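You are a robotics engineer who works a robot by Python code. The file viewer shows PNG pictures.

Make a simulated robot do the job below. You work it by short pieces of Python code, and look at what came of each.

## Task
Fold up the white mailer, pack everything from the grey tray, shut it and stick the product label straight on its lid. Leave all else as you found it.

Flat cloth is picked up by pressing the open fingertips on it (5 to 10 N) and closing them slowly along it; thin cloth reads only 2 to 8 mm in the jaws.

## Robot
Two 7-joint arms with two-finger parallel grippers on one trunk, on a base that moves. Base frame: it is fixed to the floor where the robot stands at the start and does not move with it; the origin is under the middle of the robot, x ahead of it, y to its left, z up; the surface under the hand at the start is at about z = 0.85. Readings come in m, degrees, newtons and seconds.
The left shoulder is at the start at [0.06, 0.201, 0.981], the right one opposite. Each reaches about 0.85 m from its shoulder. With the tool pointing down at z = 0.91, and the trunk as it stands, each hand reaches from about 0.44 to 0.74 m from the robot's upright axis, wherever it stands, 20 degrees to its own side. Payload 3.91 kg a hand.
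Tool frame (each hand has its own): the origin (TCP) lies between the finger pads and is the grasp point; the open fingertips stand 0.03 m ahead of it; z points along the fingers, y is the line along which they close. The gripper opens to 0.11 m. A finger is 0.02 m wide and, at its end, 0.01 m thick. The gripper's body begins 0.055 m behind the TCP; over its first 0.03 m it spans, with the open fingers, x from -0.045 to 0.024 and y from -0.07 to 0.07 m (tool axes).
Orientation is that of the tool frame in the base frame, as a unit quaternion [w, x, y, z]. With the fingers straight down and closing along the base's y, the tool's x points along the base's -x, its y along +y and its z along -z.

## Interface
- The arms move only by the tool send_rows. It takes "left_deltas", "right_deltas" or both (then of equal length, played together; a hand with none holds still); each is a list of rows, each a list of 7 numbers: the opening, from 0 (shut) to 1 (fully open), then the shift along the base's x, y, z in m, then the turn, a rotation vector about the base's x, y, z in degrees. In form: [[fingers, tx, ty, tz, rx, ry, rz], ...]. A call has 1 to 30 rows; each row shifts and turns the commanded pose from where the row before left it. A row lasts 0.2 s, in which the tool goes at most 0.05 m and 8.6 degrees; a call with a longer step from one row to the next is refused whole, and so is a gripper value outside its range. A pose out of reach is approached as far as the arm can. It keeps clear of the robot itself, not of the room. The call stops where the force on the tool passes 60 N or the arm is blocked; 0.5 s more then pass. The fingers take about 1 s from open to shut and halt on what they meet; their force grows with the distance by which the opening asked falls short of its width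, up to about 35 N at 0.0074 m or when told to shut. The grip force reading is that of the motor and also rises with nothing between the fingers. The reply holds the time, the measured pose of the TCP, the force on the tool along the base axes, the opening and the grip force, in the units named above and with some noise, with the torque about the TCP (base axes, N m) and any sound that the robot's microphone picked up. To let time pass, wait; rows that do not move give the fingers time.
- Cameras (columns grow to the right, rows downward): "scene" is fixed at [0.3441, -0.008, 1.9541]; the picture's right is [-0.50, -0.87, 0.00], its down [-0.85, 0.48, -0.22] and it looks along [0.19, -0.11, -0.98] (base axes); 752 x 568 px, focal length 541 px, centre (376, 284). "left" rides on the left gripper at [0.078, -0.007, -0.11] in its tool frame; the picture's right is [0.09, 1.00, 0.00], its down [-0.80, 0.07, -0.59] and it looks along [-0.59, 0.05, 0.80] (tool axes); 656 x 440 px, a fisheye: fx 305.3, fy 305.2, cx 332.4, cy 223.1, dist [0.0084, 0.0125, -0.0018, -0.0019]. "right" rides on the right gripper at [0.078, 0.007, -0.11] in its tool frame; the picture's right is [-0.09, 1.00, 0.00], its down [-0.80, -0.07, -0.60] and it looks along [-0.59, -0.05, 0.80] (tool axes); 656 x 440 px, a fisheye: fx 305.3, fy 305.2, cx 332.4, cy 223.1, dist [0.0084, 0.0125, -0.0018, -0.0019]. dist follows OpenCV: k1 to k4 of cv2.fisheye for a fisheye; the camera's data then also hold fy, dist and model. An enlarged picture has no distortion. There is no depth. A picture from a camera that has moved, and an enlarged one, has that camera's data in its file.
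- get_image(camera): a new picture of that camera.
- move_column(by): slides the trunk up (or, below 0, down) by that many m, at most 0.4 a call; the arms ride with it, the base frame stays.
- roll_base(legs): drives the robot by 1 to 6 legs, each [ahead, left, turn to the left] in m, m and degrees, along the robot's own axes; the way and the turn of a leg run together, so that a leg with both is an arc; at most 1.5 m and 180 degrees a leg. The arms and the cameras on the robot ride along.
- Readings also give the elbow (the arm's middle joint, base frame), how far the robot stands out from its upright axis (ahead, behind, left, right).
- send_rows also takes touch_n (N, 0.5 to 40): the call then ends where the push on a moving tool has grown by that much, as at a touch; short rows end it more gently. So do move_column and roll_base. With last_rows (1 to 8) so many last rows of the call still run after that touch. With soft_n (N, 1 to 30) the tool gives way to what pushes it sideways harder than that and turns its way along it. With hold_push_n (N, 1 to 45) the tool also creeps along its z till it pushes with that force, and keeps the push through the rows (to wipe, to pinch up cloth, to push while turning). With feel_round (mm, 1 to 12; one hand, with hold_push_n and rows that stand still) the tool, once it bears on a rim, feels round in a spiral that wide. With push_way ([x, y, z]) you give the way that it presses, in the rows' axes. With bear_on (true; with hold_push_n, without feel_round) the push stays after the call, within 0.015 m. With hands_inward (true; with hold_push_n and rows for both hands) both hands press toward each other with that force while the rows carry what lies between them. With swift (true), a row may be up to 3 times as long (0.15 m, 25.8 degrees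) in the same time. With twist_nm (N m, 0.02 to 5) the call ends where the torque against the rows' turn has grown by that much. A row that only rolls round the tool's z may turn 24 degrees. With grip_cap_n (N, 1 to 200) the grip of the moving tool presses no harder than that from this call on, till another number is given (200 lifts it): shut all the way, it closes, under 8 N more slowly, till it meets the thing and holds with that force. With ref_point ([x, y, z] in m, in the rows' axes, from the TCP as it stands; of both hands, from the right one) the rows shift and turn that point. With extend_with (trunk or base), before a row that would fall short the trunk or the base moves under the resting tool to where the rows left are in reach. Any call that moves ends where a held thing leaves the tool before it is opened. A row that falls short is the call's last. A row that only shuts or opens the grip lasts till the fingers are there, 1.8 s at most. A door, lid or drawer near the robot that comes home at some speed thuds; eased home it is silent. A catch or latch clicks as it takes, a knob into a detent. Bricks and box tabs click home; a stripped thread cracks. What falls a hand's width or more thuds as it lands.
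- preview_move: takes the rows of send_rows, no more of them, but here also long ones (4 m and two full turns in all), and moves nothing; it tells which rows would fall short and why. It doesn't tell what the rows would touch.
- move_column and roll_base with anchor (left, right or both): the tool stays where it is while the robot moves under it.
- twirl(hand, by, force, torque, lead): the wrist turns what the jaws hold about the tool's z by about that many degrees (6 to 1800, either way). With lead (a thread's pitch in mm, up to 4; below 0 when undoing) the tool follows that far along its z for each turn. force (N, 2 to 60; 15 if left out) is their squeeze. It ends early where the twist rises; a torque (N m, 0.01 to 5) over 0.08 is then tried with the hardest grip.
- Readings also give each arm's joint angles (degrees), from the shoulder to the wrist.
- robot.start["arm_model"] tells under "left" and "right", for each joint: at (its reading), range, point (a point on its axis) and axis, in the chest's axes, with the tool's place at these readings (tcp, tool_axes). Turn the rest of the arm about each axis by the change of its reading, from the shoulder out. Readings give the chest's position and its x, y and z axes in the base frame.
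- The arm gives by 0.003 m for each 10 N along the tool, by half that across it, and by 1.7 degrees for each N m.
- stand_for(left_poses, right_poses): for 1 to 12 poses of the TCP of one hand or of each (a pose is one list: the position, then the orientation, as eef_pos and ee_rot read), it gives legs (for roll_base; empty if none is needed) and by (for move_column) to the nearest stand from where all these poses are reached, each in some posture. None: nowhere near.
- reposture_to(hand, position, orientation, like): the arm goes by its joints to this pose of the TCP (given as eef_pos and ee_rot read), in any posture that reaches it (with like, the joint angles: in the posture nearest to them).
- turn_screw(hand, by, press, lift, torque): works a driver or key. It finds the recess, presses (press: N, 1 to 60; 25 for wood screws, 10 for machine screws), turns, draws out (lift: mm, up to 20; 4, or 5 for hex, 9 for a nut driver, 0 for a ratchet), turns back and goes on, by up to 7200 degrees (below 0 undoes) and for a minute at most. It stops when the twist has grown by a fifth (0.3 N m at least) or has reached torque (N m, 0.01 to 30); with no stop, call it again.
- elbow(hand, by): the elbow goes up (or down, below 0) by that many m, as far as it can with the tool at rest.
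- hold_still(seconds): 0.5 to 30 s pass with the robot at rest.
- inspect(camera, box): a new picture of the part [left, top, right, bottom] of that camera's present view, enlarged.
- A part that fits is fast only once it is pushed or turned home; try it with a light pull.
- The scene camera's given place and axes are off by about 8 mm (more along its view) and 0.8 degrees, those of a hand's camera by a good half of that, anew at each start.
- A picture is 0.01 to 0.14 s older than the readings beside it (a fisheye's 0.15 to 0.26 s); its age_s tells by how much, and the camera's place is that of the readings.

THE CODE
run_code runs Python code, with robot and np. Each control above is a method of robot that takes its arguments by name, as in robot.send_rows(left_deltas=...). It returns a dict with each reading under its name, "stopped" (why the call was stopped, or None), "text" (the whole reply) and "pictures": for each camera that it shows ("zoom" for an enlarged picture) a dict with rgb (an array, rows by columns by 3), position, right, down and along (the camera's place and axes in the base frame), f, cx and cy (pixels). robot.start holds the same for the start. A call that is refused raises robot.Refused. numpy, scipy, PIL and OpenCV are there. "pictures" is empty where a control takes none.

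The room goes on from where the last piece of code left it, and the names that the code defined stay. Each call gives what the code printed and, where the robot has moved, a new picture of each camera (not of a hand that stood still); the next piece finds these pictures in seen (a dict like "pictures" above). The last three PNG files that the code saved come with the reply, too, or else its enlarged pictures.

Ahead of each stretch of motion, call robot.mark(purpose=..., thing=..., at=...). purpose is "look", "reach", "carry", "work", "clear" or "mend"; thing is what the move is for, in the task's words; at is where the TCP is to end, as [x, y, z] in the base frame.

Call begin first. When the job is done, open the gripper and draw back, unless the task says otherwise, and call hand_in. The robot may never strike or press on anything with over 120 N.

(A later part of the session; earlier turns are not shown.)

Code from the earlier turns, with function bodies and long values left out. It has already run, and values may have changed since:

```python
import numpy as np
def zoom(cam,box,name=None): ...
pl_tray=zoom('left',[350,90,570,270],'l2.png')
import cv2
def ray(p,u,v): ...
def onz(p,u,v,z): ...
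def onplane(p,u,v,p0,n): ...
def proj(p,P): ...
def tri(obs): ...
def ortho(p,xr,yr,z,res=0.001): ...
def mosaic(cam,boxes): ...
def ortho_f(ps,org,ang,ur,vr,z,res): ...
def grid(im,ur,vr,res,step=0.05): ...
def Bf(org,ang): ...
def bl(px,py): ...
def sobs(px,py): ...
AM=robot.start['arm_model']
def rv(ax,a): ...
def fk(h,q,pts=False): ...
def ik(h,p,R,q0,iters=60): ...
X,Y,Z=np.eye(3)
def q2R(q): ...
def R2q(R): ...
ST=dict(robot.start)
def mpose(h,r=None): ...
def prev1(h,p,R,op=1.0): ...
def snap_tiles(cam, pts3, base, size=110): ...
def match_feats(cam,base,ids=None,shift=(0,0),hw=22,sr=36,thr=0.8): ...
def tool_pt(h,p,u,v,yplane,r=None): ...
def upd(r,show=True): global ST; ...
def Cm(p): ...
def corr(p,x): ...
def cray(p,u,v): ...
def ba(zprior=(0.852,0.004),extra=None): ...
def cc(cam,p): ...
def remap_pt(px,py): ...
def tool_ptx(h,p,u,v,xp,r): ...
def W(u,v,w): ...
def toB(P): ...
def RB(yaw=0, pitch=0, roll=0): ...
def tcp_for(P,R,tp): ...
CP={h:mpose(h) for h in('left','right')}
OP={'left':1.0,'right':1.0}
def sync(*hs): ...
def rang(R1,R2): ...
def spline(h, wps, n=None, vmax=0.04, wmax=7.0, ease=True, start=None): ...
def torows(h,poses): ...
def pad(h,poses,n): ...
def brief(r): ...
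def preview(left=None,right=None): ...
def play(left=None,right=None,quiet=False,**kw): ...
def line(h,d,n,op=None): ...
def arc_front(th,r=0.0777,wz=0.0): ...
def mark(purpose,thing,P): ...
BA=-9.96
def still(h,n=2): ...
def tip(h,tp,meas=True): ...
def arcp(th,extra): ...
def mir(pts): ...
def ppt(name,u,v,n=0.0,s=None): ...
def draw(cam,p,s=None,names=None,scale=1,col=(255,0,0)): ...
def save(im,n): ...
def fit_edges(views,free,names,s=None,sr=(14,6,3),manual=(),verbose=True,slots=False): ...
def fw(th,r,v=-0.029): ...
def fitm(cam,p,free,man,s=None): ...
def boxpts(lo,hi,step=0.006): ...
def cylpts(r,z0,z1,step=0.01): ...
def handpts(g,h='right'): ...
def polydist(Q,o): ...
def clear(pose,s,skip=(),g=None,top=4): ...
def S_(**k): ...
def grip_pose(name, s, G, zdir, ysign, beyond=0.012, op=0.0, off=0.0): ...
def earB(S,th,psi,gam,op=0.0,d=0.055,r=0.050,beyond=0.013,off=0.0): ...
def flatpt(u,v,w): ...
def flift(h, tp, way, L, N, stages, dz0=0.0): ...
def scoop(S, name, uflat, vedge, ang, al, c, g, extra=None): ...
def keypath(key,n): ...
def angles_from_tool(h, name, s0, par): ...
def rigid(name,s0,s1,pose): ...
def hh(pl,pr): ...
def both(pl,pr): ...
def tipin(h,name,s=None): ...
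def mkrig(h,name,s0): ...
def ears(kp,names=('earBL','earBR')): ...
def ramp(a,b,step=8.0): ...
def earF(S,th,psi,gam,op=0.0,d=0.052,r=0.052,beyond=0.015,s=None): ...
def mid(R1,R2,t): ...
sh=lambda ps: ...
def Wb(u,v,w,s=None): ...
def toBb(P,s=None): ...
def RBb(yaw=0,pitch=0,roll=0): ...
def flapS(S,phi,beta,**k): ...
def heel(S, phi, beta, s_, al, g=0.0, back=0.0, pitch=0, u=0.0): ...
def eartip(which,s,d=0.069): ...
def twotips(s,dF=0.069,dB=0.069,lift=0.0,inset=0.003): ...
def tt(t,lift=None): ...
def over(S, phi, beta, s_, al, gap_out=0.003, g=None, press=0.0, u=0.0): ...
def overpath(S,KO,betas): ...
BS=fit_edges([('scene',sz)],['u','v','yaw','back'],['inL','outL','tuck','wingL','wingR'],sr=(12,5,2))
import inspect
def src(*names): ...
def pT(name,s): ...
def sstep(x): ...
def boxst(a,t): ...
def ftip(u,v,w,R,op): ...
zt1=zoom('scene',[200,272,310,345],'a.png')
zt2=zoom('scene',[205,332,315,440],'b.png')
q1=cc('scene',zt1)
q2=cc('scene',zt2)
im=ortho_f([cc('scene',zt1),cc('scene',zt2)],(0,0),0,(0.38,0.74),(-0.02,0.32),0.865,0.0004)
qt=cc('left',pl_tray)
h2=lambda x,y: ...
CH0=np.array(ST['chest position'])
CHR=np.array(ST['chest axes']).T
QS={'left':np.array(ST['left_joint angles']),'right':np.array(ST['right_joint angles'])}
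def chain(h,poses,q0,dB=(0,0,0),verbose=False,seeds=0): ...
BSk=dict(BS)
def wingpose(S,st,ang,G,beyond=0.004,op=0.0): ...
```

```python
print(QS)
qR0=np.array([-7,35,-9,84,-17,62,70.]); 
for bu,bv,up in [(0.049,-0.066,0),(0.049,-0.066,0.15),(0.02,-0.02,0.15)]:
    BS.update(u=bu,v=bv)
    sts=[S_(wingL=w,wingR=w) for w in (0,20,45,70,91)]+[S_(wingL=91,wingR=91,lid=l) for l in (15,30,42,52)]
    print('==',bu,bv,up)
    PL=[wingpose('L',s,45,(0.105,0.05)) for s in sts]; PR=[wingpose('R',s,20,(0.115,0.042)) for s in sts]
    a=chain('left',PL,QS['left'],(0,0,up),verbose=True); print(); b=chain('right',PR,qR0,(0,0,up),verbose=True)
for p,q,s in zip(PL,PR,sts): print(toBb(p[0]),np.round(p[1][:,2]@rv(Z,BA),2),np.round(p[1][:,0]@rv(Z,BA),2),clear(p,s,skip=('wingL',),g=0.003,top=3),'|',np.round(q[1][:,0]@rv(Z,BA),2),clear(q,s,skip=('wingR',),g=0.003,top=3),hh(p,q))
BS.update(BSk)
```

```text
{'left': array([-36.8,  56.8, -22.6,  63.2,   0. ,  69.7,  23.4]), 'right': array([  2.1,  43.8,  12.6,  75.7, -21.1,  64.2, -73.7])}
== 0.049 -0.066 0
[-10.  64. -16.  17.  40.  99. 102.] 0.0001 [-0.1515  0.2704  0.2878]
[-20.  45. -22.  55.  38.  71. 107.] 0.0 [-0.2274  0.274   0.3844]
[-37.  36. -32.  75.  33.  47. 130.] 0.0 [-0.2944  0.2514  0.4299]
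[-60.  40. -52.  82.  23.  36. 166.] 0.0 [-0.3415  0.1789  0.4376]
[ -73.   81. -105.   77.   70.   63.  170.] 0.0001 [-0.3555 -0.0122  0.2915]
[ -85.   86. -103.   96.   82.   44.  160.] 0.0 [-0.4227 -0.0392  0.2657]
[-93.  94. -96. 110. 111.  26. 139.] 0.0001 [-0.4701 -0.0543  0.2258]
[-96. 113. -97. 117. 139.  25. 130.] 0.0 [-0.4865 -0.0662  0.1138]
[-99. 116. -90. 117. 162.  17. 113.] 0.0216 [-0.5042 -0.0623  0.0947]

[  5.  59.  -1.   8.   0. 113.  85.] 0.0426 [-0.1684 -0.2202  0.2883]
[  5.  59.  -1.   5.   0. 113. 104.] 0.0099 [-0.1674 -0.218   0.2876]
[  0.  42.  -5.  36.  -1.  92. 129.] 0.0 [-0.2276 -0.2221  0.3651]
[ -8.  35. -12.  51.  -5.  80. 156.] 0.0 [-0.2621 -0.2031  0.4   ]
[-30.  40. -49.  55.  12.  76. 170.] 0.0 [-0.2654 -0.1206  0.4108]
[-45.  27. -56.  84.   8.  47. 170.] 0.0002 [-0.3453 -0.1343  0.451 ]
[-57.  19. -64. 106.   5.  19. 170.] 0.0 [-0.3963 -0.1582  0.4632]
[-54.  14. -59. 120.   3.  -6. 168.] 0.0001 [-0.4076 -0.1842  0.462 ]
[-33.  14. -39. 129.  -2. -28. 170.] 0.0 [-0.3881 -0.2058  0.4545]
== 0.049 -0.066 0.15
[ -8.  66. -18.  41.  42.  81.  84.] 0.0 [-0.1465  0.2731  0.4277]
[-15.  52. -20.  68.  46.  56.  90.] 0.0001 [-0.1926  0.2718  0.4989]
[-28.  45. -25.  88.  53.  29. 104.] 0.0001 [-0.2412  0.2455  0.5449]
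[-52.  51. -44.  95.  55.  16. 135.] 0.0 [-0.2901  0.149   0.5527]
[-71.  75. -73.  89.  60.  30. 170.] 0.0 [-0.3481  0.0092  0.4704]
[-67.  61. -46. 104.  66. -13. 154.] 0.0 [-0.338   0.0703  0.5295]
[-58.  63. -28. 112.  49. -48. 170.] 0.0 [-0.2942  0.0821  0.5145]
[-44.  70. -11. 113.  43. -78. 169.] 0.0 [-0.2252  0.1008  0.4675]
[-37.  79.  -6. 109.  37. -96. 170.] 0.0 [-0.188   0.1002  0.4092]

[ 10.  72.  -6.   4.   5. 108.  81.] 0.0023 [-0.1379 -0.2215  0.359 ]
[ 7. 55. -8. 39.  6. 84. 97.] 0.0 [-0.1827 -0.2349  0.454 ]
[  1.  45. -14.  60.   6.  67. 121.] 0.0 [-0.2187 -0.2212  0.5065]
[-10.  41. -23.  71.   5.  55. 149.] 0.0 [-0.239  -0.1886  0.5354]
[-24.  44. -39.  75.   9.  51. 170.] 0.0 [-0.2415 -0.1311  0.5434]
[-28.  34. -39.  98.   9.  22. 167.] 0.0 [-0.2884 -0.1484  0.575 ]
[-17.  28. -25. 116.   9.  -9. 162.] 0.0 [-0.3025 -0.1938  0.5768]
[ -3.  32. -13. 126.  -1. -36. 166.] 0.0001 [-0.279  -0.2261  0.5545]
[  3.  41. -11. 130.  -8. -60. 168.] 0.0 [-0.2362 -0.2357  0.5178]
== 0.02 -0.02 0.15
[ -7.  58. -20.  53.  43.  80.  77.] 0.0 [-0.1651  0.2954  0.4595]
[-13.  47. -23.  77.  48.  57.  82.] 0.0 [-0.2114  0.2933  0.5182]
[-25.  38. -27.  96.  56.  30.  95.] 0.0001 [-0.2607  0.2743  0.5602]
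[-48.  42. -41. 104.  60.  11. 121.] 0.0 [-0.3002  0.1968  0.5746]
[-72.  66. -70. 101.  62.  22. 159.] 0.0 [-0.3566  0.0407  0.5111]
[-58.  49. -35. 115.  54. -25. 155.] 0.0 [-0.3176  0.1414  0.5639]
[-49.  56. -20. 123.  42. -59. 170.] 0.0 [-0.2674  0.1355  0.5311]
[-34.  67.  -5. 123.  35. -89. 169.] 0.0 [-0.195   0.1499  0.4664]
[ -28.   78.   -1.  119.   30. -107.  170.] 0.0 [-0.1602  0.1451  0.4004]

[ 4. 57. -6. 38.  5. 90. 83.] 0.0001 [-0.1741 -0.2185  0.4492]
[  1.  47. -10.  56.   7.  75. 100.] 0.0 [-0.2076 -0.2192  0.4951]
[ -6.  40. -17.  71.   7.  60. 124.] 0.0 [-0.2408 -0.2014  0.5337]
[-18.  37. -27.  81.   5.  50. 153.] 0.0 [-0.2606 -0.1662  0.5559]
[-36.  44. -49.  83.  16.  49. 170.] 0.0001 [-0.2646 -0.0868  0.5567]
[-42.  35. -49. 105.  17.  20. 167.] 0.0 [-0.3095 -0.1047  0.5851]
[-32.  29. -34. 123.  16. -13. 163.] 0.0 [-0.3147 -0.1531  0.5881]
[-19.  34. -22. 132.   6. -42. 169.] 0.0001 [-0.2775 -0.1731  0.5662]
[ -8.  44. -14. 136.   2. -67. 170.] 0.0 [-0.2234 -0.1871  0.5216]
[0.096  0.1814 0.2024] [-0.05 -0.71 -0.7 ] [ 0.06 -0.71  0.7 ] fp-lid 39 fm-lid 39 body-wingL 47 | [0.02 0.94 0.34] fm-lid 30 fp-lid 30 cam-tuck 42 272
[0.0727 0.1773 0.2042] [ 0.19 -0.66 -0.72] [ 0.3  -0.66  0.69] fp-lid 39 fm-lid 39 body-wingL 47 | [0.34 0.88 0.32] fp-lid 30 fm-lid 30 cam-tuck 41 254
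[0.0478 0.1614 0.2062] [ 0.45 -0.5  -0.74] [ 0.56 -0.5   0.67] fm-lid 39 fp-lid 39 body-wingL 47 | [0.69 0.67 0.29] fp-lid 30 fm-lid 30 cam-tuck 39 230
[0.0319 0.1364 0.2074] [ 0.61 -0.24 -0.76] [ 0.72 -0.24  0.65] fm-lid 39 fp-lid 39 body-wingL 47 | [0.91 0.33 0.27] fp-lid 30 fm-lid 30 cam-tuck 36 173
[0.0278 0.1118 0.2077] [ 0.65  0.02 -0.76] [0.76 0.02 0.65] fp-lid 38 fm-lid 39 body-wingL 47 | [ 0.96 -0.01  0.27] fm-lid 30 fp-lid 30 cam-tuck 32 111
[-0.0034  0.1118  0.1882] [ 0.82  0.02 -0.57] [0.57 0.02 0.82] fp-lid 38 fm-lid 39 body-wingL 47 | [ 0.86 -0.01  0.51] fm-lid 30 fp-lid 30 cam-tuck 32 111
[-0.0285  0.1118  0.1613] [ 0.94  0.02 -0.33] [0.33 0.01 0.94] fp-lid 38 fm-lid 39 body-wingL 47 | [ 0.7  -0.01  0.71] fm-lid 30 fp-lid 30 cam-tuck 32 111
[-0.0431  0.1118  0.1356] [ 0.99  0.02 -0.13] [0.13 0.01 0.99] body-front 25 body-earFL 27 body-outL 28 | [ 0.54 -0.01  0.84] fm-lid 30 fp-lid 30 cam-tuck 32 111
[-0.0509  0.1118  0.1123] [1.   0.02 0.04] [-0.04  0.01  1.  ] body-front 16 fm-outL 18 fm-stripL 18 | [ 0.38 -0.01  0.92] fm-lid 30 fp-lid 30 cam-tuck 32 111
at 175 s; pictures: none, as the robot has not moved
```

```python
def wingpose(S,st,ang,G,beyond=0.0,op=0.0):
    sg=1 if S=='L' else -1; a=np.radians(ang)
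    return grip_pose(name='wing'+S,G=(0.158+G[0],sg*(0.113+G[1])),zdir=(-np.cos(a),-sg*np.sin(a)),ysign=-sg,s=st,beyond=beyond,op=op)
qL0=np.array([-30,45,-10,70,0,70,-50.]); qR0=QS['right']
for bu,bv,up in [(0.049,-0.066,0.16),(0.02,-0.03,0.16),(0.02,-0.03,0.08)]:
    BS.update(u=bu,v=bv)
    sts=[S_(wingL=w,wingR=w) for w in (0,20,45,70,91)]+[S_(wingL=91,wingR=91,lid=l) for l in (15,30,42,50)]
    print('==',bu,bv,up)
    PL=[wingpose('L',s,36,(0.096,0.054)) for s in sts]; PR=[wingpose('R',s,15,(0.112,0.042)) for s in sts]
    a=chain('left',PL,qL0,(0,0,up),verbose=True); print(); b=chain('right',PR,qR0,(0,0,up),verbose=True)
for p,q,s in zip(PL,PR,sts): print(toBb(p[0]),clear(p,s,skip=('wingL',),g=0.003,top=3),'|',clear(q,s,skip=('wingR',),g=0.003,top=3),hh(p,q))
for g in (20,40,50,60,70,80,90,100,107): print(g,clear(PL[-1],dict(sts[-1],tuck=g),skip=('wingL',),g=0.003,top=3))
BS.update(BSk)
ly=8.9; ld=rv(Z,ly)@np.array([1,0,0.]); le_=np.array([0.3646,-0.068,0.926])
def labpose(pitch,camside,ins=0.02,yaw=0):
    z=rv(Z,ly+yaw)@np.array([np.sin(np.radians(pitch)),0,-np.cos(np.radians(pitch))]); x=rv(Z,ly+yaw)@np.array([0,camside,0.]); R=np.stack([x,np.cross(z,x),z],1)
    return (le_+ld*ins-z*0.03,R,0.2)
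for back in (0.1,0.15,0.2,0.25):
    for up in (0,0.16):
        print(back,up,[(h[0],cs,round(chain(h,[labpose(90,cs)],np.array([-20,40,0,110,0,-40,0.]),(-back,0,up),seeds=6)[0]*1000)) for h in('left','right') for cs in (1,-1)])
```

```text
== 0.049 -0.066 0.16
[ -3.  65.   4.  39.  13.  77. -85.] 0.0 [-0.1436  0.2983  0.4286]
[ -6.  53.   0.  65.  16.  53. -71.] 0.0001 [-0.1837  0.3093  0.494 ]
[-20.  45. -11.  83.  16.  32. -46.] 0.0001 [-0.2258  0.274   0.543 ]
[-44.  49. -33.  89.  16.  23. -12.] 0.0 [-0.2682  0.1784  0.5603]
[-60.  62. -52.  84.  20.  30.  16.] 0.0002 [-0.3051  0.0807  0.5304]
[-70.  65. -55. 101.  23.   4.  21.] 0.0 [-0.3478  0.0467  0.5232]
[-77.  77. -55. 111.  31. -19.  27.] 0.0001 [-0.3788 -0.0053  0.474 ]
[-81.  91. -54. 113.  43. -32.  32.] 0.0 [-0.4034 -0.0466  0.4007]
[-84. 101. -53. 111.  54. -38.  33.] 0.0002 [-0.4201 -0.0632  0.3417]

[  9.  71.  13.  10. -18. 104. -98.] 0.0 [-0.1413 -0.2237  0.3794]
[ 12.  56.  12.  39. -16.  85. -75.] 0.0001 [-0.1822 -0.2562  0.4488]
[ 10.  47.   7.  56. -15.  71. -47.] 0.0 [-0.2133 -0.2543  0.4944]
[  3.  42.  -0.  66. -16.  62. -19.] 0.0 [-0.2293 -0.2312  0.5232]
[ -5.  42.  -8.  70. -17.  59.   6.] 0.0 [-0.2311 -0.2018  0.5351]
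[ -8.  31. -12.  94. -24.  30.  13.] 0.0001 [-0.2818 -0.2105  0.5711]
[-23.  31. -33. 113. -33.  -3.  26.] 0.0 [-0.2952 -0.1715  0.5867]
[-32.  42. -49. 124. -24. -33.  25.] 0.0 [-0.2634 -0.1089  0.5687]
[-29.  50. -49. 128. -17. -53.  22.] 0.0 [-0.2285 -0.0896  0.5384]
== 0.02 -0.03 0.16
[  0.  58.   4.  53.  14.  73. -90.] 0.0 [-0.1648  0.3296  0.4606]
[ -3.  46.  -0.  74.  17.  51. -76.] 0.0 [-0.2057  0.3346  0.5142]
[-17.  39. -10.  92.  18.  29. -51.] 0.0001 [-0.2468  0.301   0.5585]
[-43.  43. -34.  98.  17.  19. -17.] 0.0 [-0.2851  0.2054  0.5784]
[-63.  56. -54.  95.  22.  25.  10.] 0.0002 [-0.3229  0.0974  0.5521]
[-70.  59. -53. 111.  26.  -2.  13.] 0.0 [-0.3543  0.0722  0.5478]
[-73.  69. -49. 120.  32. -29.  19.] 0.0001 [-0.3634  0.0272  0.5097]
[-75.  82. -45. 122.  42. -46.  25.] 0.0 [-0.3678 -0.0185  0.447 ]
[-76.  92. -42. 120.  50. -56.  28.] 0.0001 [-0.3718 -0.0421  0.3951]

[ 10.  57.  14.  39. -17.  89. -90.] 0.0 [-0.1766 -0.2456  0.4468]
[ 10.  49.  11.  54. -15.  77. -70.] 0.0 [-0.2058 -0.2544  0.485 ]
[  6.  41.   5.  68. -14.  65. -43.] 0.0 [-0.2334 -0.244   0.5213]
[ -3.  38.  -3.  76. -15.  57. -14.] 0.0 [-0.248  -0.2172  0.545 ]
[-12.  38. -11.  78. -17.  55.  11.] 0.0 [-0.2495 -0.186   0.5545]
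[-17.  29. -17. 101. -26.  28.  20.] 0.0002 [-0.2979 -0.1901  0.5851]
[-40.  34. -47. 120. -37.  -7.  38.] 0.0001 [-0.3099 -0.1184  0.5962]
[-47.  50. -60. 130. -23. -38.  36.] 0.0 [-0.278  -0.0307  0.5604]
[-44.  60. -58. 134. -12. -58.  33.] 0.0 [-0.2433 -0.001   0.5193]
== 0.02 -0.03 0.08
[ -3.  54.   2.  46.  14.  82. -85.] 0.0001 [-0.179   0.3218  0.4047]
[ -7.  41.  -2.  69.  16.  61. -70.] 0.0 [-0.2299  0.329   0.4596]
[-21.  33. -12.  86.  12.  41. -42.] 0.0001 [-0.2806  0.3044  0.5007]
[-46.  35. -33.  93.   2.  32.  -4.] 0.0 [-0.3168  0.2353  0.5193]
[-62.  45. -49.  89.   1.  36.  25.] 0.0 [-0.339   0.1509  0.507 ]
[-76.  50. -60. 107.  -2.  11.  36.] 0.0001 [-0.3911  0.1082  0.5018]
[-86.  67. -67. 120.   5. -13.  45.] 0.0001 [-0.4335  0.025   0.4436]
[-91.  85. -67. 125.  18. -27.  52.] 0.0 [-0.4598 -0.0368  0.3536]
[-94.  99. -65. 126.  31. -32.  55.] 0.0 [-0.4778 -0.0608  0.2773]

[  6.  57.  14.  26. -17. 103. -90.] 0.0 [-0.1746 -0.2273  0.3751]
[  7.  46.  12.  45. -15.  89. -69.] 0.0 [-0.213  -0.2441  0.4198]
[  4.  38.   7.  60. -14.  77. -42.] 0.0 [-0.2479 -0.2391  0.4566]
[ -4.  34.   0.  68. -16.  70. -13.] 0.0 [-0.2672 -0.2191  0.4789]
[-12.  34.  -6.  71. -19.  68.  11.] 0.0 [-0.27   -0.1952  0.4874]
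[-15.  22.  -9.  95. -27.  42.  20.] 0.0001 [-0.3341 -0.2113  0.5171]
[-28.  16. -24. 115. -53.  16.  47.] 0.0 [-0.3715 -0.2036  0.5311]
[-65.  45. -80. 128. -50. -29.  62.] 0.0 [-0.3537 -0.0097  0.5091]
[-63.  58. -81. 135. -32. -48.  54.] 0.0 [-0.3216  0.0414  0.4681]
[0.0957 0.1846 0.1993] fm-lid 44 fp-lid 44 body-wingL 46 | body-tuck 22 fp-lid 31 fm-lid 31 305
[0.0713 0.1803 0.2012] fm-lid 44 fp-lid 44 body-wingL 46 | body-tuck 22 fm-lid 31 fp-lid 31 291
[0.0452 0.1637 0.2032] fm-lid 44 fp-lid 44 body-wingL 46 | body-tuck 21 fm-lid 31 fp-lid 31 237
[0.0286 0.1375 0.2045] fp-lid 44 fm-lid 44 body-wingL 46 | body-tuck 19 fp-lid 31 fm-lid 31 169
[0.0243 0.1117 0.2049] fm-lid 44 fp-lid 44 body-wingL 46 | body-tuck 17 fp-lid 31 fm-lid 31 111
[-0.006   0.1117  0.1846] fm-lid 44 fp-lid 44 body-wingL 46 | body-tuck 17 fp-lid 31 fm-lid 31 111
[-0.0301  0.1117  0.1571] fm-lid 44 fp-lid 44 body-wingL 46 | body-tuck 17 fp-lid 31 fm-lid 31 111
[-0.0437  0.1117  0.1312] fp-stripL 31 fp-inL 31 fp-outL 31 | body-tuck 17 fp-lid 31 fm-lid 31 111
[-0.0497  0.1117  0.1126] fp-stripL 16 fp-inL 16 fp-outL 16 | body-tuck 17 fp-lid 31 fm-lid 31 111
20 fp-stripL 16 fp-inL 16 fp-outL 16
40 fp-stripL 16 fp-inL 16 fp-outL 16
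50 body-tuck 12 fp-stripL 16 fp-inL 16
60 body-tuck 4 fp-stripL 16 fp-inL 16
70 body-tuck 10 fp-stripL 16 fp-inL 16
80 body-tuck 14 fp-stripL 16 fp-inL 16
90 fm-tuck 11 fp-stripL 16 fp-inL 16
100 fm-tuck 5 fp-tuck 13 fp-stripL 16
107 fm-tuck 2 fp-tuck 12 fp-stripL 16
0.1 0 [('l', 1, 8), ('l', -1, 8), ('r', 1, 0), ('r', -1, 0)]
0.1 0.16 [('l', 1, 0), ('l', -1, 0), ('r', 1, 0), ('r', -1, 0)]
0.15 0 [('l', 1, 0), ('l', -1, 0), ('r', 1, 0), ('r', -1, 0)]
0.15 0.16 [('l', 1, 0), ('l', -1, 0), ('r', 1, 0), ('r', -1, 0)]
0.2 0 [('l', 1, 0), ('l', -1, 0), ('r', 1, 0), ('r', -1, 0)]
0.2 0.16 [('l', 1, 0), ('l', -1, 0), ('r', 1, 0), ('r', -1, 0)]
0.25 0 [('l', 1, 0), ('l', -1, 0), ('r', 1, 0), ('r', -1, 0)]
0.25 0.16 [('l', 1, 0), ('l', -1, 0), ('r', 1, 0), ('r', -1, 0)]
at 175 s; pictures: none, as the robot has not moved
```

```python
BS.update(BSk); BS.update(u=0.0490,v=-0.0668,yaw=0.3)
sync('left','right'); mL=CP['left']; mR=CP['right']
CP['left']=(mL[0]-[0,0,0.0046],mL[1]); CP['right']=(mR[0]-[0,0,0.0045],mR[1])
sA=dict(BS); goal=dict(u=0.02,v=0.0,yaw=0.0)
opR=OP['right']
Rp=spline('right',[(W(0.047,-0.096,0.10),RB(90,0,6),0.6),(W(0.03,-0.13,0.135),RB(90,0,3),0.45),(W(0.01,-0.25,0.135),RB(90,0,0),0.3)])
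a_=[0,0,0,0,0.08,0.27,0.52,0.77,0.94,1.0]
sts=[dict(sA,**{k:sA[k]+(goal[k]-sA[k])*a for k in goal}) for a in a_]
Lp=[rigid('base',sA,s,(mL[0],mL[1],0.0)) for s in sts]
for i,p in enumerate(Rp): print(i,toB(p[0]),clear(p,sts[min(i,9)],top=2),hh(Lp[min(i,9)],p))
ROS=np.array([0.6325,0.0687,0.852]); TAPE=np.array([0.6438,0.1596,0.852])
Lo=[(Lp[-1][0],Lp[-1][1],0.28)]*3
L2=spline('left',[(W(0.02,0.123,0.112),RB(3),0.35),(W(0.018,0.19,0.14),RB(12),0.55),(W(0.03,0.42,0.125),RB(42),0.72),(ROS+[0,0,0.085],RB(50),0.72)],start=Lo[-1])
for p in L2: print(toB(p[0]),clear(p,sts[-1],top=3))
preview(Lp+Lo+L2,Rp)
```

```text
0 [ 0.0487 -0.0933  0.0483] fm-base 14 fp-base 14 53
1 [ 0.048  -0.0944  0.0793] fp-front 31 fm-back 34 52
2 [ 0.0441 -0.1007  0.1124] fp-front 39 body-lid 41 58
3 [ 0.0299 -0.1303  0.135 ] fp-front 40 fm-stripR 51 81
4 [ 0.0216 -0.162   0.135 ] fm-inR 24 fm-stripR 24 116
5 [ 0.0147 -0.1987  0.135 ] fp-outR 27 fp-stripR 27 164
6 [ 0.011 -0.232  0.135] body-wingR 61 fp-outR 68 210
7 [ 0.01  -0.25   0.135] body-wingR 61 wrist-wingR 84 242
[0.0196 0.121  0.0691] fp-outL 11 fp-stripL 11 fm-inL 12
[0.02   0.122  0.0991] fm-inL 12 fm-stripL 12 fp-outL 13
[0.0197 0.1306 0.1219] fm-inL 13 fm-stripL 13 fm-outL 17
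[0.0183 0.1688 0.1373] fm-outL 26 fm-stripL 26 fm-inL 28
[0.0181 0.2058 0.1399] body-wingL 46 fm-outL 48 fm-stripL 48
[0.0188 0.2409 0.1391] body-wingL 55 fm-wingL 67 fp-disp 73
[0.0203 0.2767 0.1376] fp-disp 47 body-wingL 71 fm-wingL 79
[0.0222 0.3129 0.1353] fp-disp 42 fm-disp 94 body-wingL 102
[0.0246 0.3491 0.1325] fp-disp 48 fm-disp 81 fm-table 102
[0.0272 0.3848 0.129 ] fp-disp 55 fm-disp 83 fm-table 99
[0.03   0.4196 0.125 ] fp-disp 64 fm-table 95 fp-table 95
[0.0335 0.4535 0.1175] fp-disp 75 fm-table 88 fp-table 88
[0.0383 0.4868 0.105 ] fm-table 75 fp-table 75 fp-disp 95
[0.0426 0.5131 0.0931] fm-table 63 fp-table 63 fp-disp 114
[0.0449 0.5261 0.087 ] fm-table 57 fp-table 57 cam-disp 115
preview 28 every row is in reach
at 175 s; pictures: scene
```

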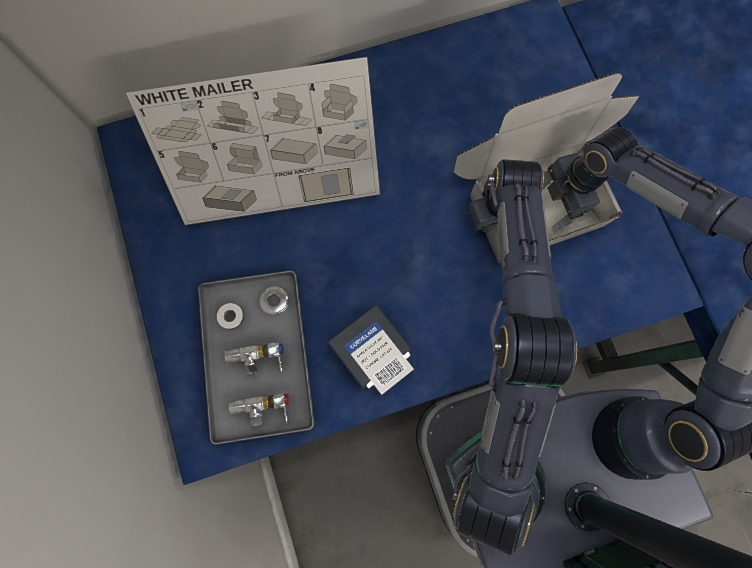

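```python
mark('carry','white mailer',Lp[-1][0])
r=play(Lp,Rp)
if not r['stopped']:
    mark('reach','chrome rosette in the tray',L2[-1][0])
    r=play(Lo[:1]+L2+[L2[-1]],grip_cap_n=20)
BS.update(goal)
```

```text
t 178.5 stopped None
 left B[0.0202 0.1207 0.0528] F[-0.6 -0.1  1.6] w 0.0095 g 10.1 err [ 0.9 -0.1  1.4] 0.1deg
 right B[ 0.0104 -0.2507  0.1332] F[0.3 0.4 0. ] w 0.0334 g 0.1 err [ 0.4 -0.7 -1.8] 0.7deg 
  >> left joints allow a turn about the tool's z of: [220.0, -190.0] | right joints allow a turn about the tool's z of: [310.0, -90.0]
t 182.7 stopped None
 left B[0.0451 0.5291 0.0878] F[ 0.5  0.2 -0.5] w 0.0797 g 0.2 err [0.2 3.  0.8] 0.7deg
 right B[ 0.01   -0.2495  0.1344] F[-0.3 -0.2 -0.3] w 0.0334 g 0.1 err [ 0.   0.5 -0.6] 0.7deg 
  >> left joints allow a turn about the tool's z of: [200.0, -170.0]
at 183 s; pictures: scene, right, left
```

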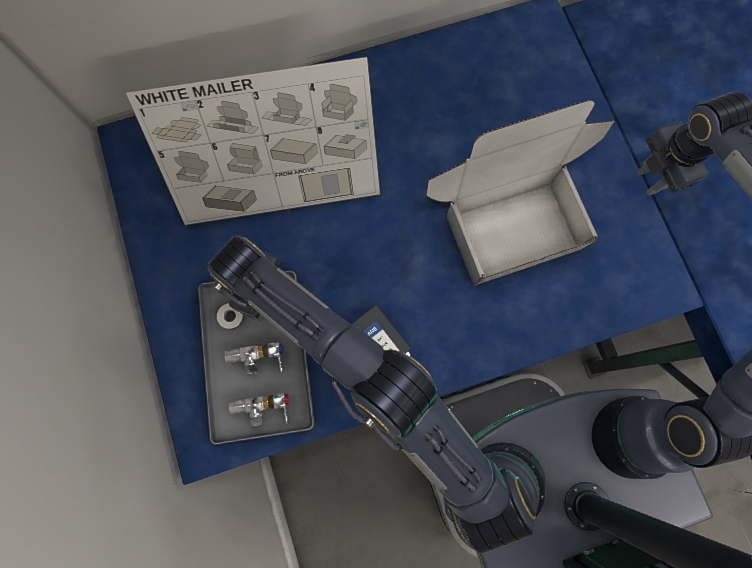

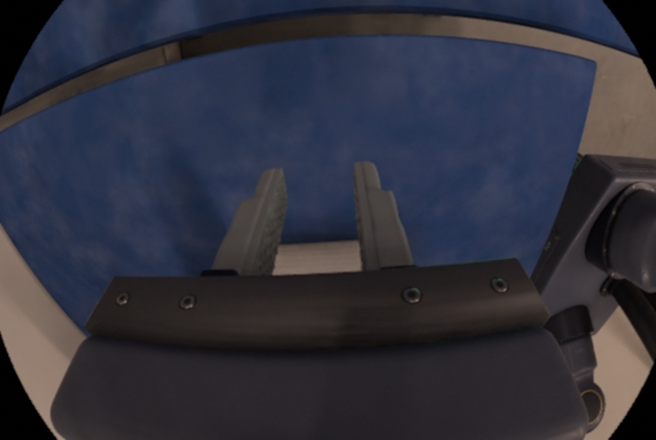

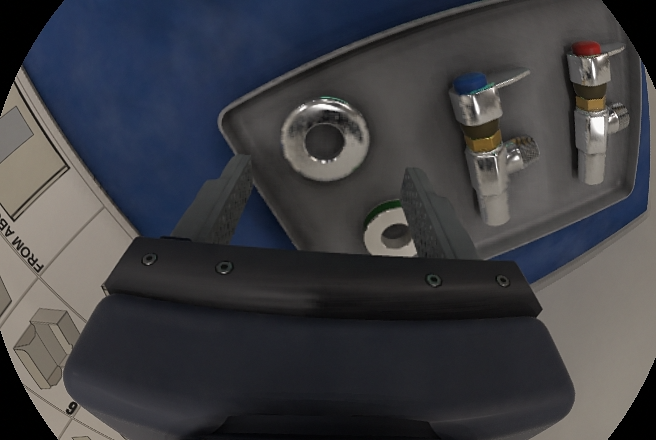

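```python
za=zoom('left',[265,80,445,260],'a.png'); zb=zoom('left',[435,25,645,235],'b.png')
sz=zoom('scene',[410,85,630,300])
s=fit_edges([('scene',sz)],['u','v','yaw','back','front'],['base','outL','stripL','stripR','outR','front','wingL','tuck','wingR'],s=BS,sr=(8,4,3))
save(draw('scene',sz,s),'c.png')
```

```text
fit n 364 med 0.46 {'u': 0.0203, 'v': -0.0006, 'yaw': -0.1423, 'back': 85.7148, 'front': 86.2404}
at 183 s; pictures: a.png, b.png, c.png
```

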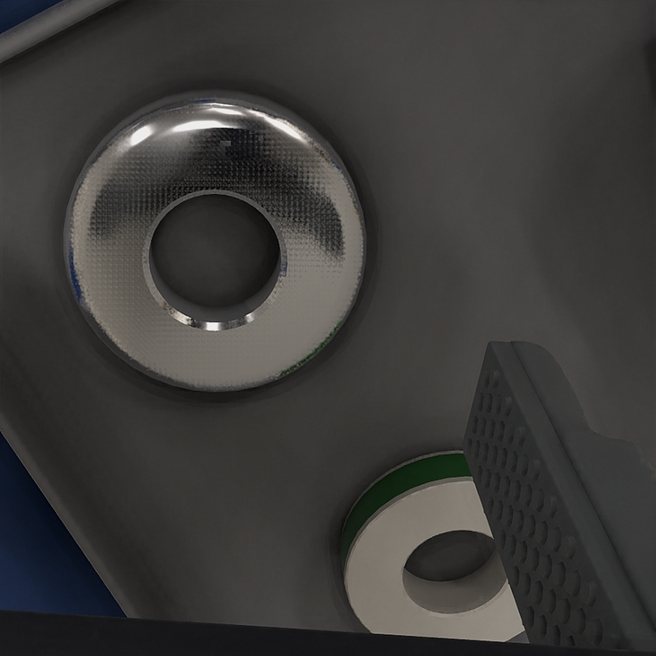

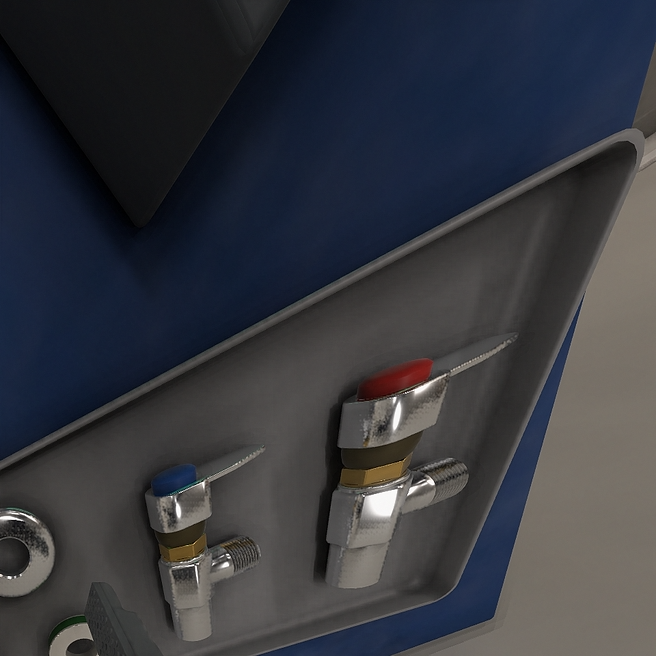

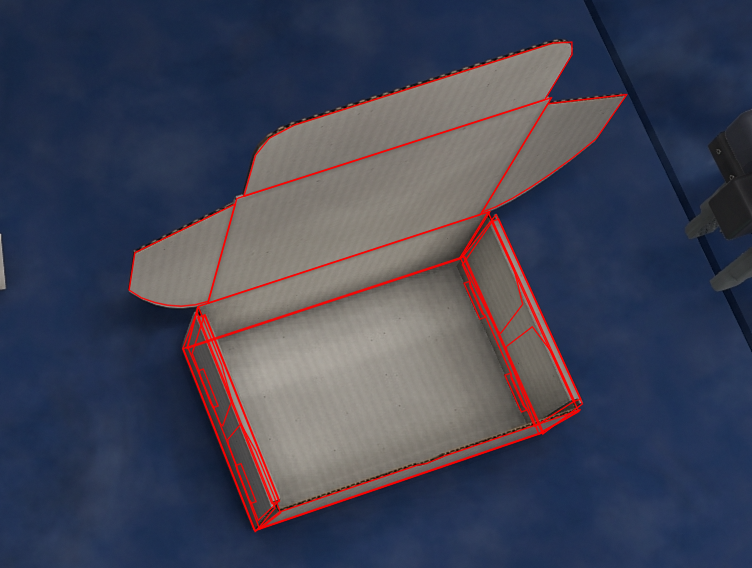

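```python
BS.update(u=s['u'],v=s['v'],yaw=s['yaw'],back=85.7,front=86.2)
qa=cc('left',za); qb=cc('left',zb)
print('ros hole top',tri([(q1,504,225),(qa,215,260)]))
for z in (0.852,0.854,0.856): print(z,'ros outer',onz(qa,216,243,z),np.linalg.norm(onz(qa,65,243,z)-onz(qa,367,243,z)), 'scene',onz(q1,506,231,z),np.linalg.norm(onz(q1,406,235,z)-onz(q1,606,227,z)))
print('tape hole top',tri([(q1,203,334),(qa,456,572)]))
print('tape outer top/bottom left', onz(qa,345,575,0.868), onz(qa,343,545,0.853))
print('blue lever tip',tri([(q2,490,211),(qb,264,449)]),'red',tri([(q2,519,482),(qb,516,337)]))
print('blue cap',tri([(q2,498,88),(qb,174,471)]),'red',tri([(q2,528,355),(qb,394,370)]))
print('blue inlet',tri([(q2,188,127),(qb,197,640)]),'red',tri([(q2,211,398),(qb,351,587)]))
print('blue hex',tri([(q2,376,96),(qb,183,553)]),'red',tri([(q2,402,364),(qb,376,476)]))
```

```text
ros hole top (array([0.6309, 0.0678, 0.8665]), [0.0009, 0.0009])
0.852 ros outer [0.6312 0.069  0.852 ] 0.06250326133505328 scene [0.6338 0.0691 0.852 ] 0.06042827830764442
0.854 ros outer [0.6307 0.0685 0.854 ] 0.06188470955297262 scene [0.6332 0.0689 0.854 ] 0.06031837936419116
0.856 ros outer [0.6302 0.0681 0.856 ] 0.061266157770891956 scene [0.6327 0.0688 0.856 ] 0.06020848042073787
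tape hole top (array([0.6444, 0.1603, 0.8689]), [0.0007, 0.0007])
tape outer top/bottom left [0.6631 0.1429 0.868 ] [0.664  0.1451 0.853 ]
blue lever tip (array([0.4933, 0.1195, 0.8713]), [0.0005, 0.0005]) red (array([0.4   , 0.1545, 0.8718]), [0.0003, 0.0003])
blue cap (array([0.5323, 0.0952, 0.8733]), [0.0001, 0.0001]) red (array([0.4391, 0.1308, 0.8704]), [0.0, 0.0])
blue inlet (array([0.5748, 0.2028, 0.8802]), [0.0003, 0.0003]) red (array([0.4823, 0.2398, 0.8744]), [0.0007, 0.0007])
blue hex (array([0.551 , 0.1363, 0.8792]), [0.0002, 0.0002]) red (array([0.4583, 0.1721, 0.8763]), [0.0, 0.0])
at 183 s; pictures: none, as the robot has not moved
```

```python
sync('left'); ROS=np.array([0.631,0.0683,0.85]); R_=RB(50)
Lp=spline('left',[(ROS+[0,0,0.03+0.013],R_,0.7)],n=3)
mark('reach','chrome rosette in the tray',ROS+[0,0,0.035])
r=play(Lp)
Lp=line('left',[0,0,-0.013],3)+[(ROS+[0,0,0.0307],R_,0.7)]
r=play(Lp,touch_n=3,last_rows=1)
print(np.array(ST['left_eef_pos'])-[0,0,0.03],r['stopped'])
```

```text
t 183.9 stopped None
 left B[0.0441 0.524  0.0403] F[0.8 0.3 0.5] w 0.0773 g 0.0 err [ 0.7 -1.4 -2.7] 0.4deg
 right B[ 0.0101 -0.2495  0.1344] F[-0.   0.2  0.8] w 0.0334 g 0.0 err [ 0.1  0.5 -0.6] 0.7deg 
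  >> left joints allow a turn about the tool's z of: [210.0, -170.0]
t 185.6 stopped None
 left B[0.0437 0.5236 0.0343] F[-0.7 -0.3  0.7] w 0.0773 g 0.0 err [ 0.2 -1.8  3.6] 0.3deg
 right B[ 0.0101 -0.2496  0.1344] F[ 0.7 -0.2 -1.6] w 0.0334 g 0.1 err [ 0.1  0.4 -0.6] 0.7deg 
  >> left joints allow a turn about the tool's z of: [210.0, -170.0] | a touch in row 3; it went on from row 4
[0.6309 0.0665 0.8543] None
at 186 s; pictures: scene, left
```

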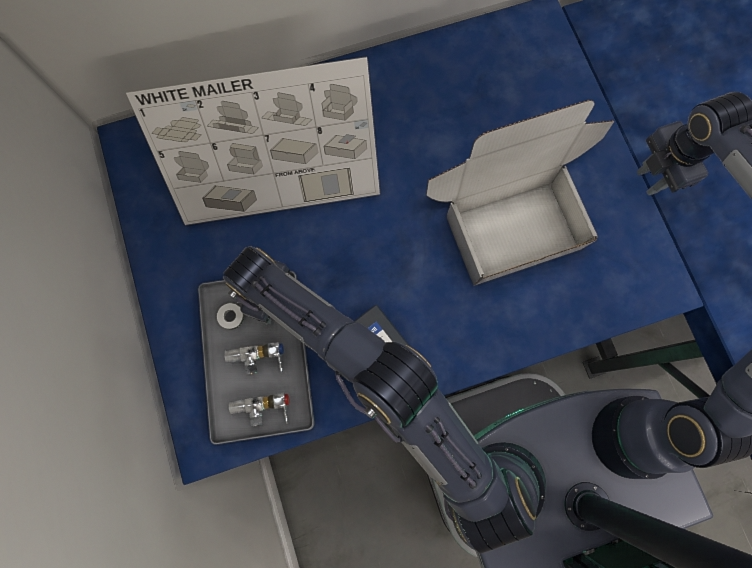

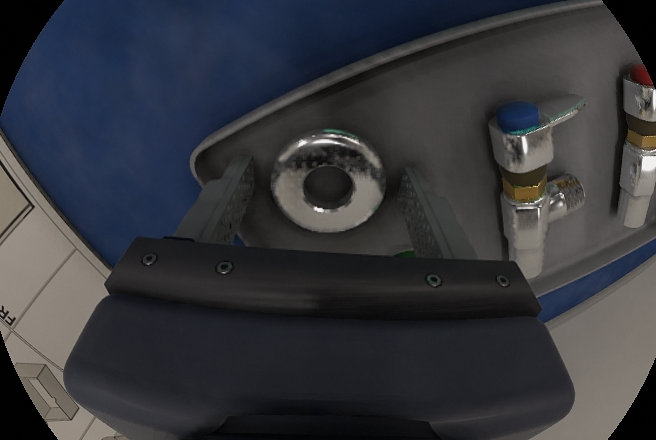

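```python
sync('left')
r=play([(CP['left'][0],CP['left'][1],0.0)])
w=r['left_gripper_width']; print(w)
def carry_path(tgt,Rt,yaw0,ztop=0.142,pre=0.012):
    p=toB(CP['left'][0]); t=toB(tgt)
    return spline('left',[(W(p[0]-0.002,p[1]-0.004,p[2]+0.045),CP['left'][1],0.0),(W(0.7*p[0]+0.3*t[0],p[1]-0.09,ztop-0.012),mid(CP['left'][1],Rt,0.15),0.0),(W(0.1*p[0]+0.9*t[0],0.17,ztop+0.004),mid(CP['left'][1],Rt,0.8),0.0),
        (W(t[0],t[1]+0.035,ztop-0.012),Rt,0.0),(W(t[0],t[1],0.085),Rt,0.0),(tgt+[0,0,pre],Rt,0.0)],vmax=0.047,wmax=8)
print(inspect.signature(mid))
if 0.055<w<0.064:
    tgt=Wb(-0.027,-0.060,0.0033+0.0013+0.03); Lp=carry_path(tgt,RBb(),50)
    for p in Lp: print(toB(p[0]),clear(p,BS,g=0.06,top=2))
    if preview(Lp):
        mark('carry','chrome rosette',tgt)
        r=play(Lp)
```

```text
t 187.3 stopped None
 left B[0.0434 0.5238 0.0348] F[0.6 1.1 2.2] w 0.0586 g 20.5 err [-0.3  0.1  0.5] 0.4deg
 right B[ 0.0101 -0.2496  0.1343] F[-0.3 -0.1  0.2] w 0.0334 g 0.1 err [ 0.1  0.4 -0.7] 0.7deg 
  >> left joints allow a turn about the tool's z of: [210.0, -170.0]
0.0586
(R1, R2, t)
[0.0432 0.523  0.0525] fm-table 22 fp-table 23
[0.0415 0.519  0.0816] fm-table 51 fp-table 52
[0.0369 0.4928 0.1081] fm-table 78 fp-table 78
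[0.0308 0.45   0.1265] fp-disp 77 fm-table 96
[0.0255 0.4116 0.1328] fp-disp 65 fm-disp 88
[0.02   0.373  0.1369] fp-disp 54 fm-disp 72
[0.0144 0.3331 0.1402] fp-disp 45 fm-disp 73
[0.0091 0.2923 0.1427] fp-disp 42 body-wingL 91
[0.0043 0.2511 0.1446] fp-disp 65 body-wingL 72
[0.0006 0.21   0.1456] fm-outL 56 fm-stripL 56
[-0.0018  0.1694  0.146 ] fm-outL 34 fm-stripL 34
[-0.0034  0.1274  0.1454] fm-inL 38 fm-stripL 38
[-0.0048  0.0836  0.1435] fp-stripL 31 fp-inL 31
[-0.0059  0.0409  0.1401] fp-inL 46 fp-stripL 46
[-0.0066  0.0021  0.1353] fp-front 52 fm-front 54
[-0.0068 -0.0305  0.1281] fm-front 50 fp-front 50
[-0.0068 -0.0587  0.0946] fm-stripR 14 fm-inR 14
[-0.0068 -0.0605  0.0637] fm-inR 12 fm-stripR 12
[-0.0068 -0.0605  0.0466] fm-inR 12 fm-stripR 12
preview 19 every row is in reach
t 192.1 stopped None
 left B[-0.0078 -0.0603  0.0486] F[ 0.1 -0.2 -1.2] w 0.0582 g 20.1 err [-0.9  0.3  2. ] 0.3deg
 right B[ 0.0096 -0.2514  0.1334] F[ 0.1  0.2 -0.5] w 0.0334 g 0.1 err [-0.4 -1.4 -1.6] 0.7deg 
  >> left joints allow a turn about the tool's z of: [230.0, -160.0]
at 192 s; pictures: scene, left
```

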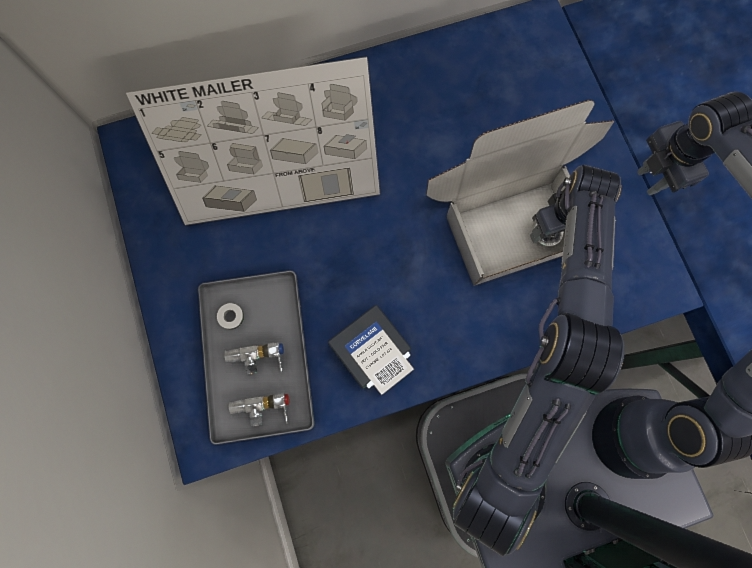

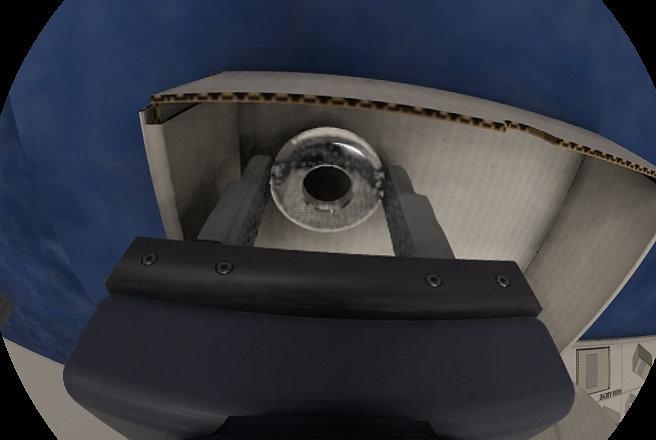

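```python
def setdown(depth,thing):
    sync('left'); Lp=line('left',[0,0,-depth],4); mark('carry',thing,Lp[-1][0]); r=play(Lp,touch_n=2.5,quiet=True); sync('left'); print('set at',toBb(CP['left'][0]+CP['left'][1][:,2]*0.03),r['stopped']); return r
def fetch_path(pick,Rp_,op0,op1,ztop=0.142,hover=0.0):
    p=toB(CP['left'][0]); t=toB(pick); R0=CP['left'][1]
    return spline('left',[(W(p[0],p[1],0.09),R0,op0),(W(min(p[0],0.03),p[1]+0.035,ztop-0.008),R0,op0),(W(0.85*min(p[0],0.02)+0.15*t[0],max(0.19,p[1]+0.13),ztop+0.002),mid(R0,Rp_,0.25),op1),
        (W(0.15*p[0]+0.85*t[0],t[1]-0.10,ztop-0.012),mid(R0,Rp_,0.88),op1),(pick+[0,0,0.05+hover*0.5],Rp_,op1),(pick+[0,0,hover],Rp_,op1)],vmax=0.047,wmax=8,start=(CP['left'][0],R0,op0))
r=setdown(0.018,'chrome rosette')
Rt_=rv(Z,50)@RB(0,8); TAPE=np.array([0.6441,0.160,0.8575]); pick=TAPE-Rt_[:,2]*0.03
Lp=fetch_path(pick,Rt_,0.61,0.63,hover=0.003)
for p in Lp: print(toB(p[0]),clear(p,BS,top=2))
if preview(Lp):
    mark('reach','tape roll in the tray',pick)
    r=play([(CP['left'][0],CP['left'][1],0.61)]+Lp+[Lp[-1]])
```

```text
t 193.7 stopped stopped in row 4 (left hand): the force on the tool changed by as much as was asked; the commanded pose now lies on the row's line, as far along as the tool got
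 left B[-0.0094 -0.0592  0.0334] F[-0.2  0.5  0.6] w 0.0582 g 20.8 err [-1.6  1.   2.8] 0.1deg
 right B[ 0.0096 -0.2514  0.1333] F[ 0.3  0.5 -0.2] w 0.0334 g 0.1 err [-0.4 -1.4 -1.7] 0.7deg 
  >> left joints allow a turn about the tool's z of: [230.0, -160.0] | stopped in row 4 (left hand): the force on the tool changed by as much as was asked; the commanded pose now lies on the row's line, as far along as the tool got
set at [-0.0296 -0.0587  0.0034] stopped in row 4 (left hand): the force on the tool changed by as much as was asked; the commanded pose now lies on the row's line, as far along as the tool got
[-0.0094 -0.0592  0.0506] fm-inR 10 fm-stripR 10
[-0.0094 -0.0592  0.082 ] fm-inR 10 fm-stripR 10
[-0.0094 -0.0448  0.1199] fm-stripR 31 fm-inR 31
[-0.0094 -0.0131  0.1355] fp-front 51 fm-front 52
[-0.0088  0.0219  0.1388] fp-front 51 fm-front 55
[-0.0076  0.0617  0.1412] fp-inL 32 fp-stripL 32
[-0.0061  0.1043  0.1428] fp-outL 33 fp-stripL 33
[-0.0043  0.1473  0.1437] fm-inL 32 fm-stripL 32
[-0.0024  0.1886  0.144 ] fm-outL 37 fm-stripL 37
[0.0001 0.2284 0.1438] fm-outL 67 fm-stripL 67
[0.0035 0.2684 0.1432] fp-disp 49 body-wingL 81
[0.0077 0.3085 0.1423] fp-disp 41 fm-disp 86
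[0.0124 0.3485 0.1409] fp-disp 49 fm-disp 69
[0.0172 0.3884 0.139 ] fp-disp 60 fm-disp 75
[0.0219 0.4278 0.1368] fp-disp 71 fm-disp 92
[0.0262 0.4668 0.1341] fp-disp 87 fm-table 103
[0.0299 0.5052 0.1309] fm-table 100 fp-table 100
[0.0333 0.5481 0.1245] fm-table 93 fp-table 94
[0.0364 0.5939 0.1094] fm-table 78 fp-table 78
[0.0378 0.6148 0.0882] fm-table 57 fp-table 57
[0.0378 0.6148 0.0589] fm-table 28 fp-table 28
[0.0378 0.6148 0.0402] fm-table 9 fp-table 9
preview 22 every row is in reach
t 199.9 stopped None
 left B[0.0394 0.6154 0.037 ] F[ 0.6  0.2 -0.1] w 0.0696 g 0.1 err [ 1.5  0.6 -3.2] 0.2deg
 right B[ 0.0095 -0.2504  0.1322] F[-0.6 -0.9  0.4] w 0.0334 g 0.1 err [-0.5 -0.4 -2.8] 0.7deg 
  >> left joints allow a turn about the tool's z of: [200.0, -180.0]
at 200 s; pictures: scene, left
```

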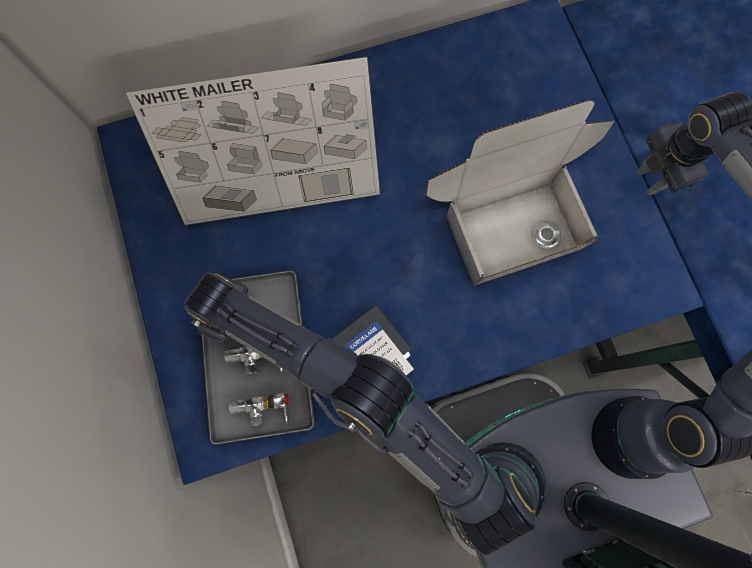

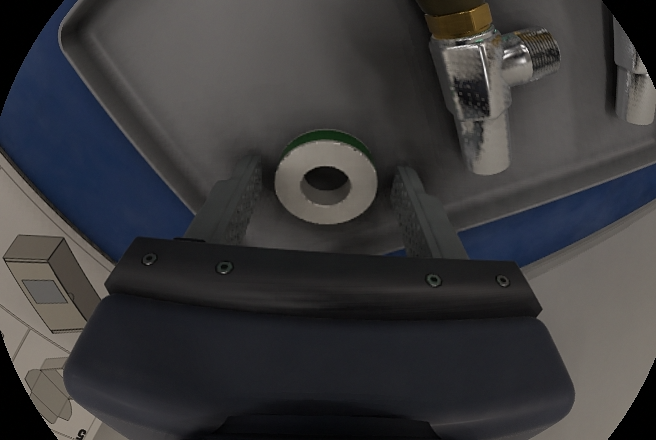

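```python
sync('left')
r=play([(CP['left'][0],CP['left'][1],0.0)],quiet=True)
w=r['left_gripper_width']; print(w)
def carry_path(tgt,Rt,ztop=0.142,pre=0.010):
    p=toB(CP['left'][0]); t=toB(tgt); R0=CP['left'][1]; um=min(t[0],0.025)
    return spline('left',[(W(p[0]-0.001,p[1]-0.003,p[2]+0.045),R0,0.0),(W(0.8*p[0]+0.2*um,p[1]-0.09,ztop-0.012),mid(R0,Rt,0.15),0.0),(W(0.1*p[0]+0.9*um,max(0.17,t[1]+0.14),ztop+0.004),mid(R0,Rt,0.8),0.0),
        (W(0.3*um+0.7*t[0],t[1]+0.03,ztop-0.010),Rt,0.0),(W(t[0],t[1],0.09),Rt,0.0),(tgt+[0,0,pre],Rt,0.0)],vmax=0.047,wmax=8)
if 0.047<w<0.056:
    Rt=RBb(0,8); tgt=Wb(0.036,-0.064,0.0033+0.0043)-Rt[:,2]*0.03; Lp=carry_path(tgt,Rt)
    for p in Lp[9:]: print(toB(p[0]),clear(p,BS,g=0.052,top=2),hh(p,(*mpose('right'),OP['right'])))
    if preview(Lp):
        mark('carry','tape roll',tgt)
        r=play(Lp)
```

```text
0.0501
[0.0285 0.2922 0.1444] fp-disp 60 body-wingL 81 411
[0.0274 0.2499 0.1453] body-wingL 58 fm-wingL 69 370
[0.0267 0.208  0.1458] body-wingL 47 fm-outL 58 330
[0.0264 0.1665 0.146 ] fm-outL 34 fm-stripL 34 291
[0.0277 0.1231 0.1454] fm-inL 38 fm-stripL 38 248
[0.0306 0.078  0.1439] fp-inL 31 fp-stripL 31 204
[0.0347 0.0342 0.1411] body-lid 39 body-tuck 45 161
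[ 0.0395 -0.0053  0.137 ] body-lid 34 body-tuck 41 122
[ 0.0444 -0.0376  0.131 ] body-lid 29 body-tuck 38 91
[ 0.0517 -0.0638  0.0965] fm-stripR 13 fm-inR 13 68
[ 0.052  -0.0647  0.0648] fm-inR 12 fm-stripR 12 76
[ 0.052  -0.0647  0.0473] fm-inR 12 fm-stripR 12 77
preview 21 every row is in reach
t 206.3 stopped None
 left B[ 0.0546 -0.0673  0.0495] F[ 0.1 -0.6  0.3] w 0.0501 g 19.9 err [ 2.6 -2.6  2.2] 0.4deg
 right B[ 0.0106 -0.2512  0.134 ] F[ 0.3 -0.9 -0.2] w 0.0334 g 0.0 err [ 0.6 -1.2 -1. ] 0.7deg 
  >> left joints allow a turn about the tool's z of: [220.0, -150.0]
at 206 s; pictures: scene, left
```

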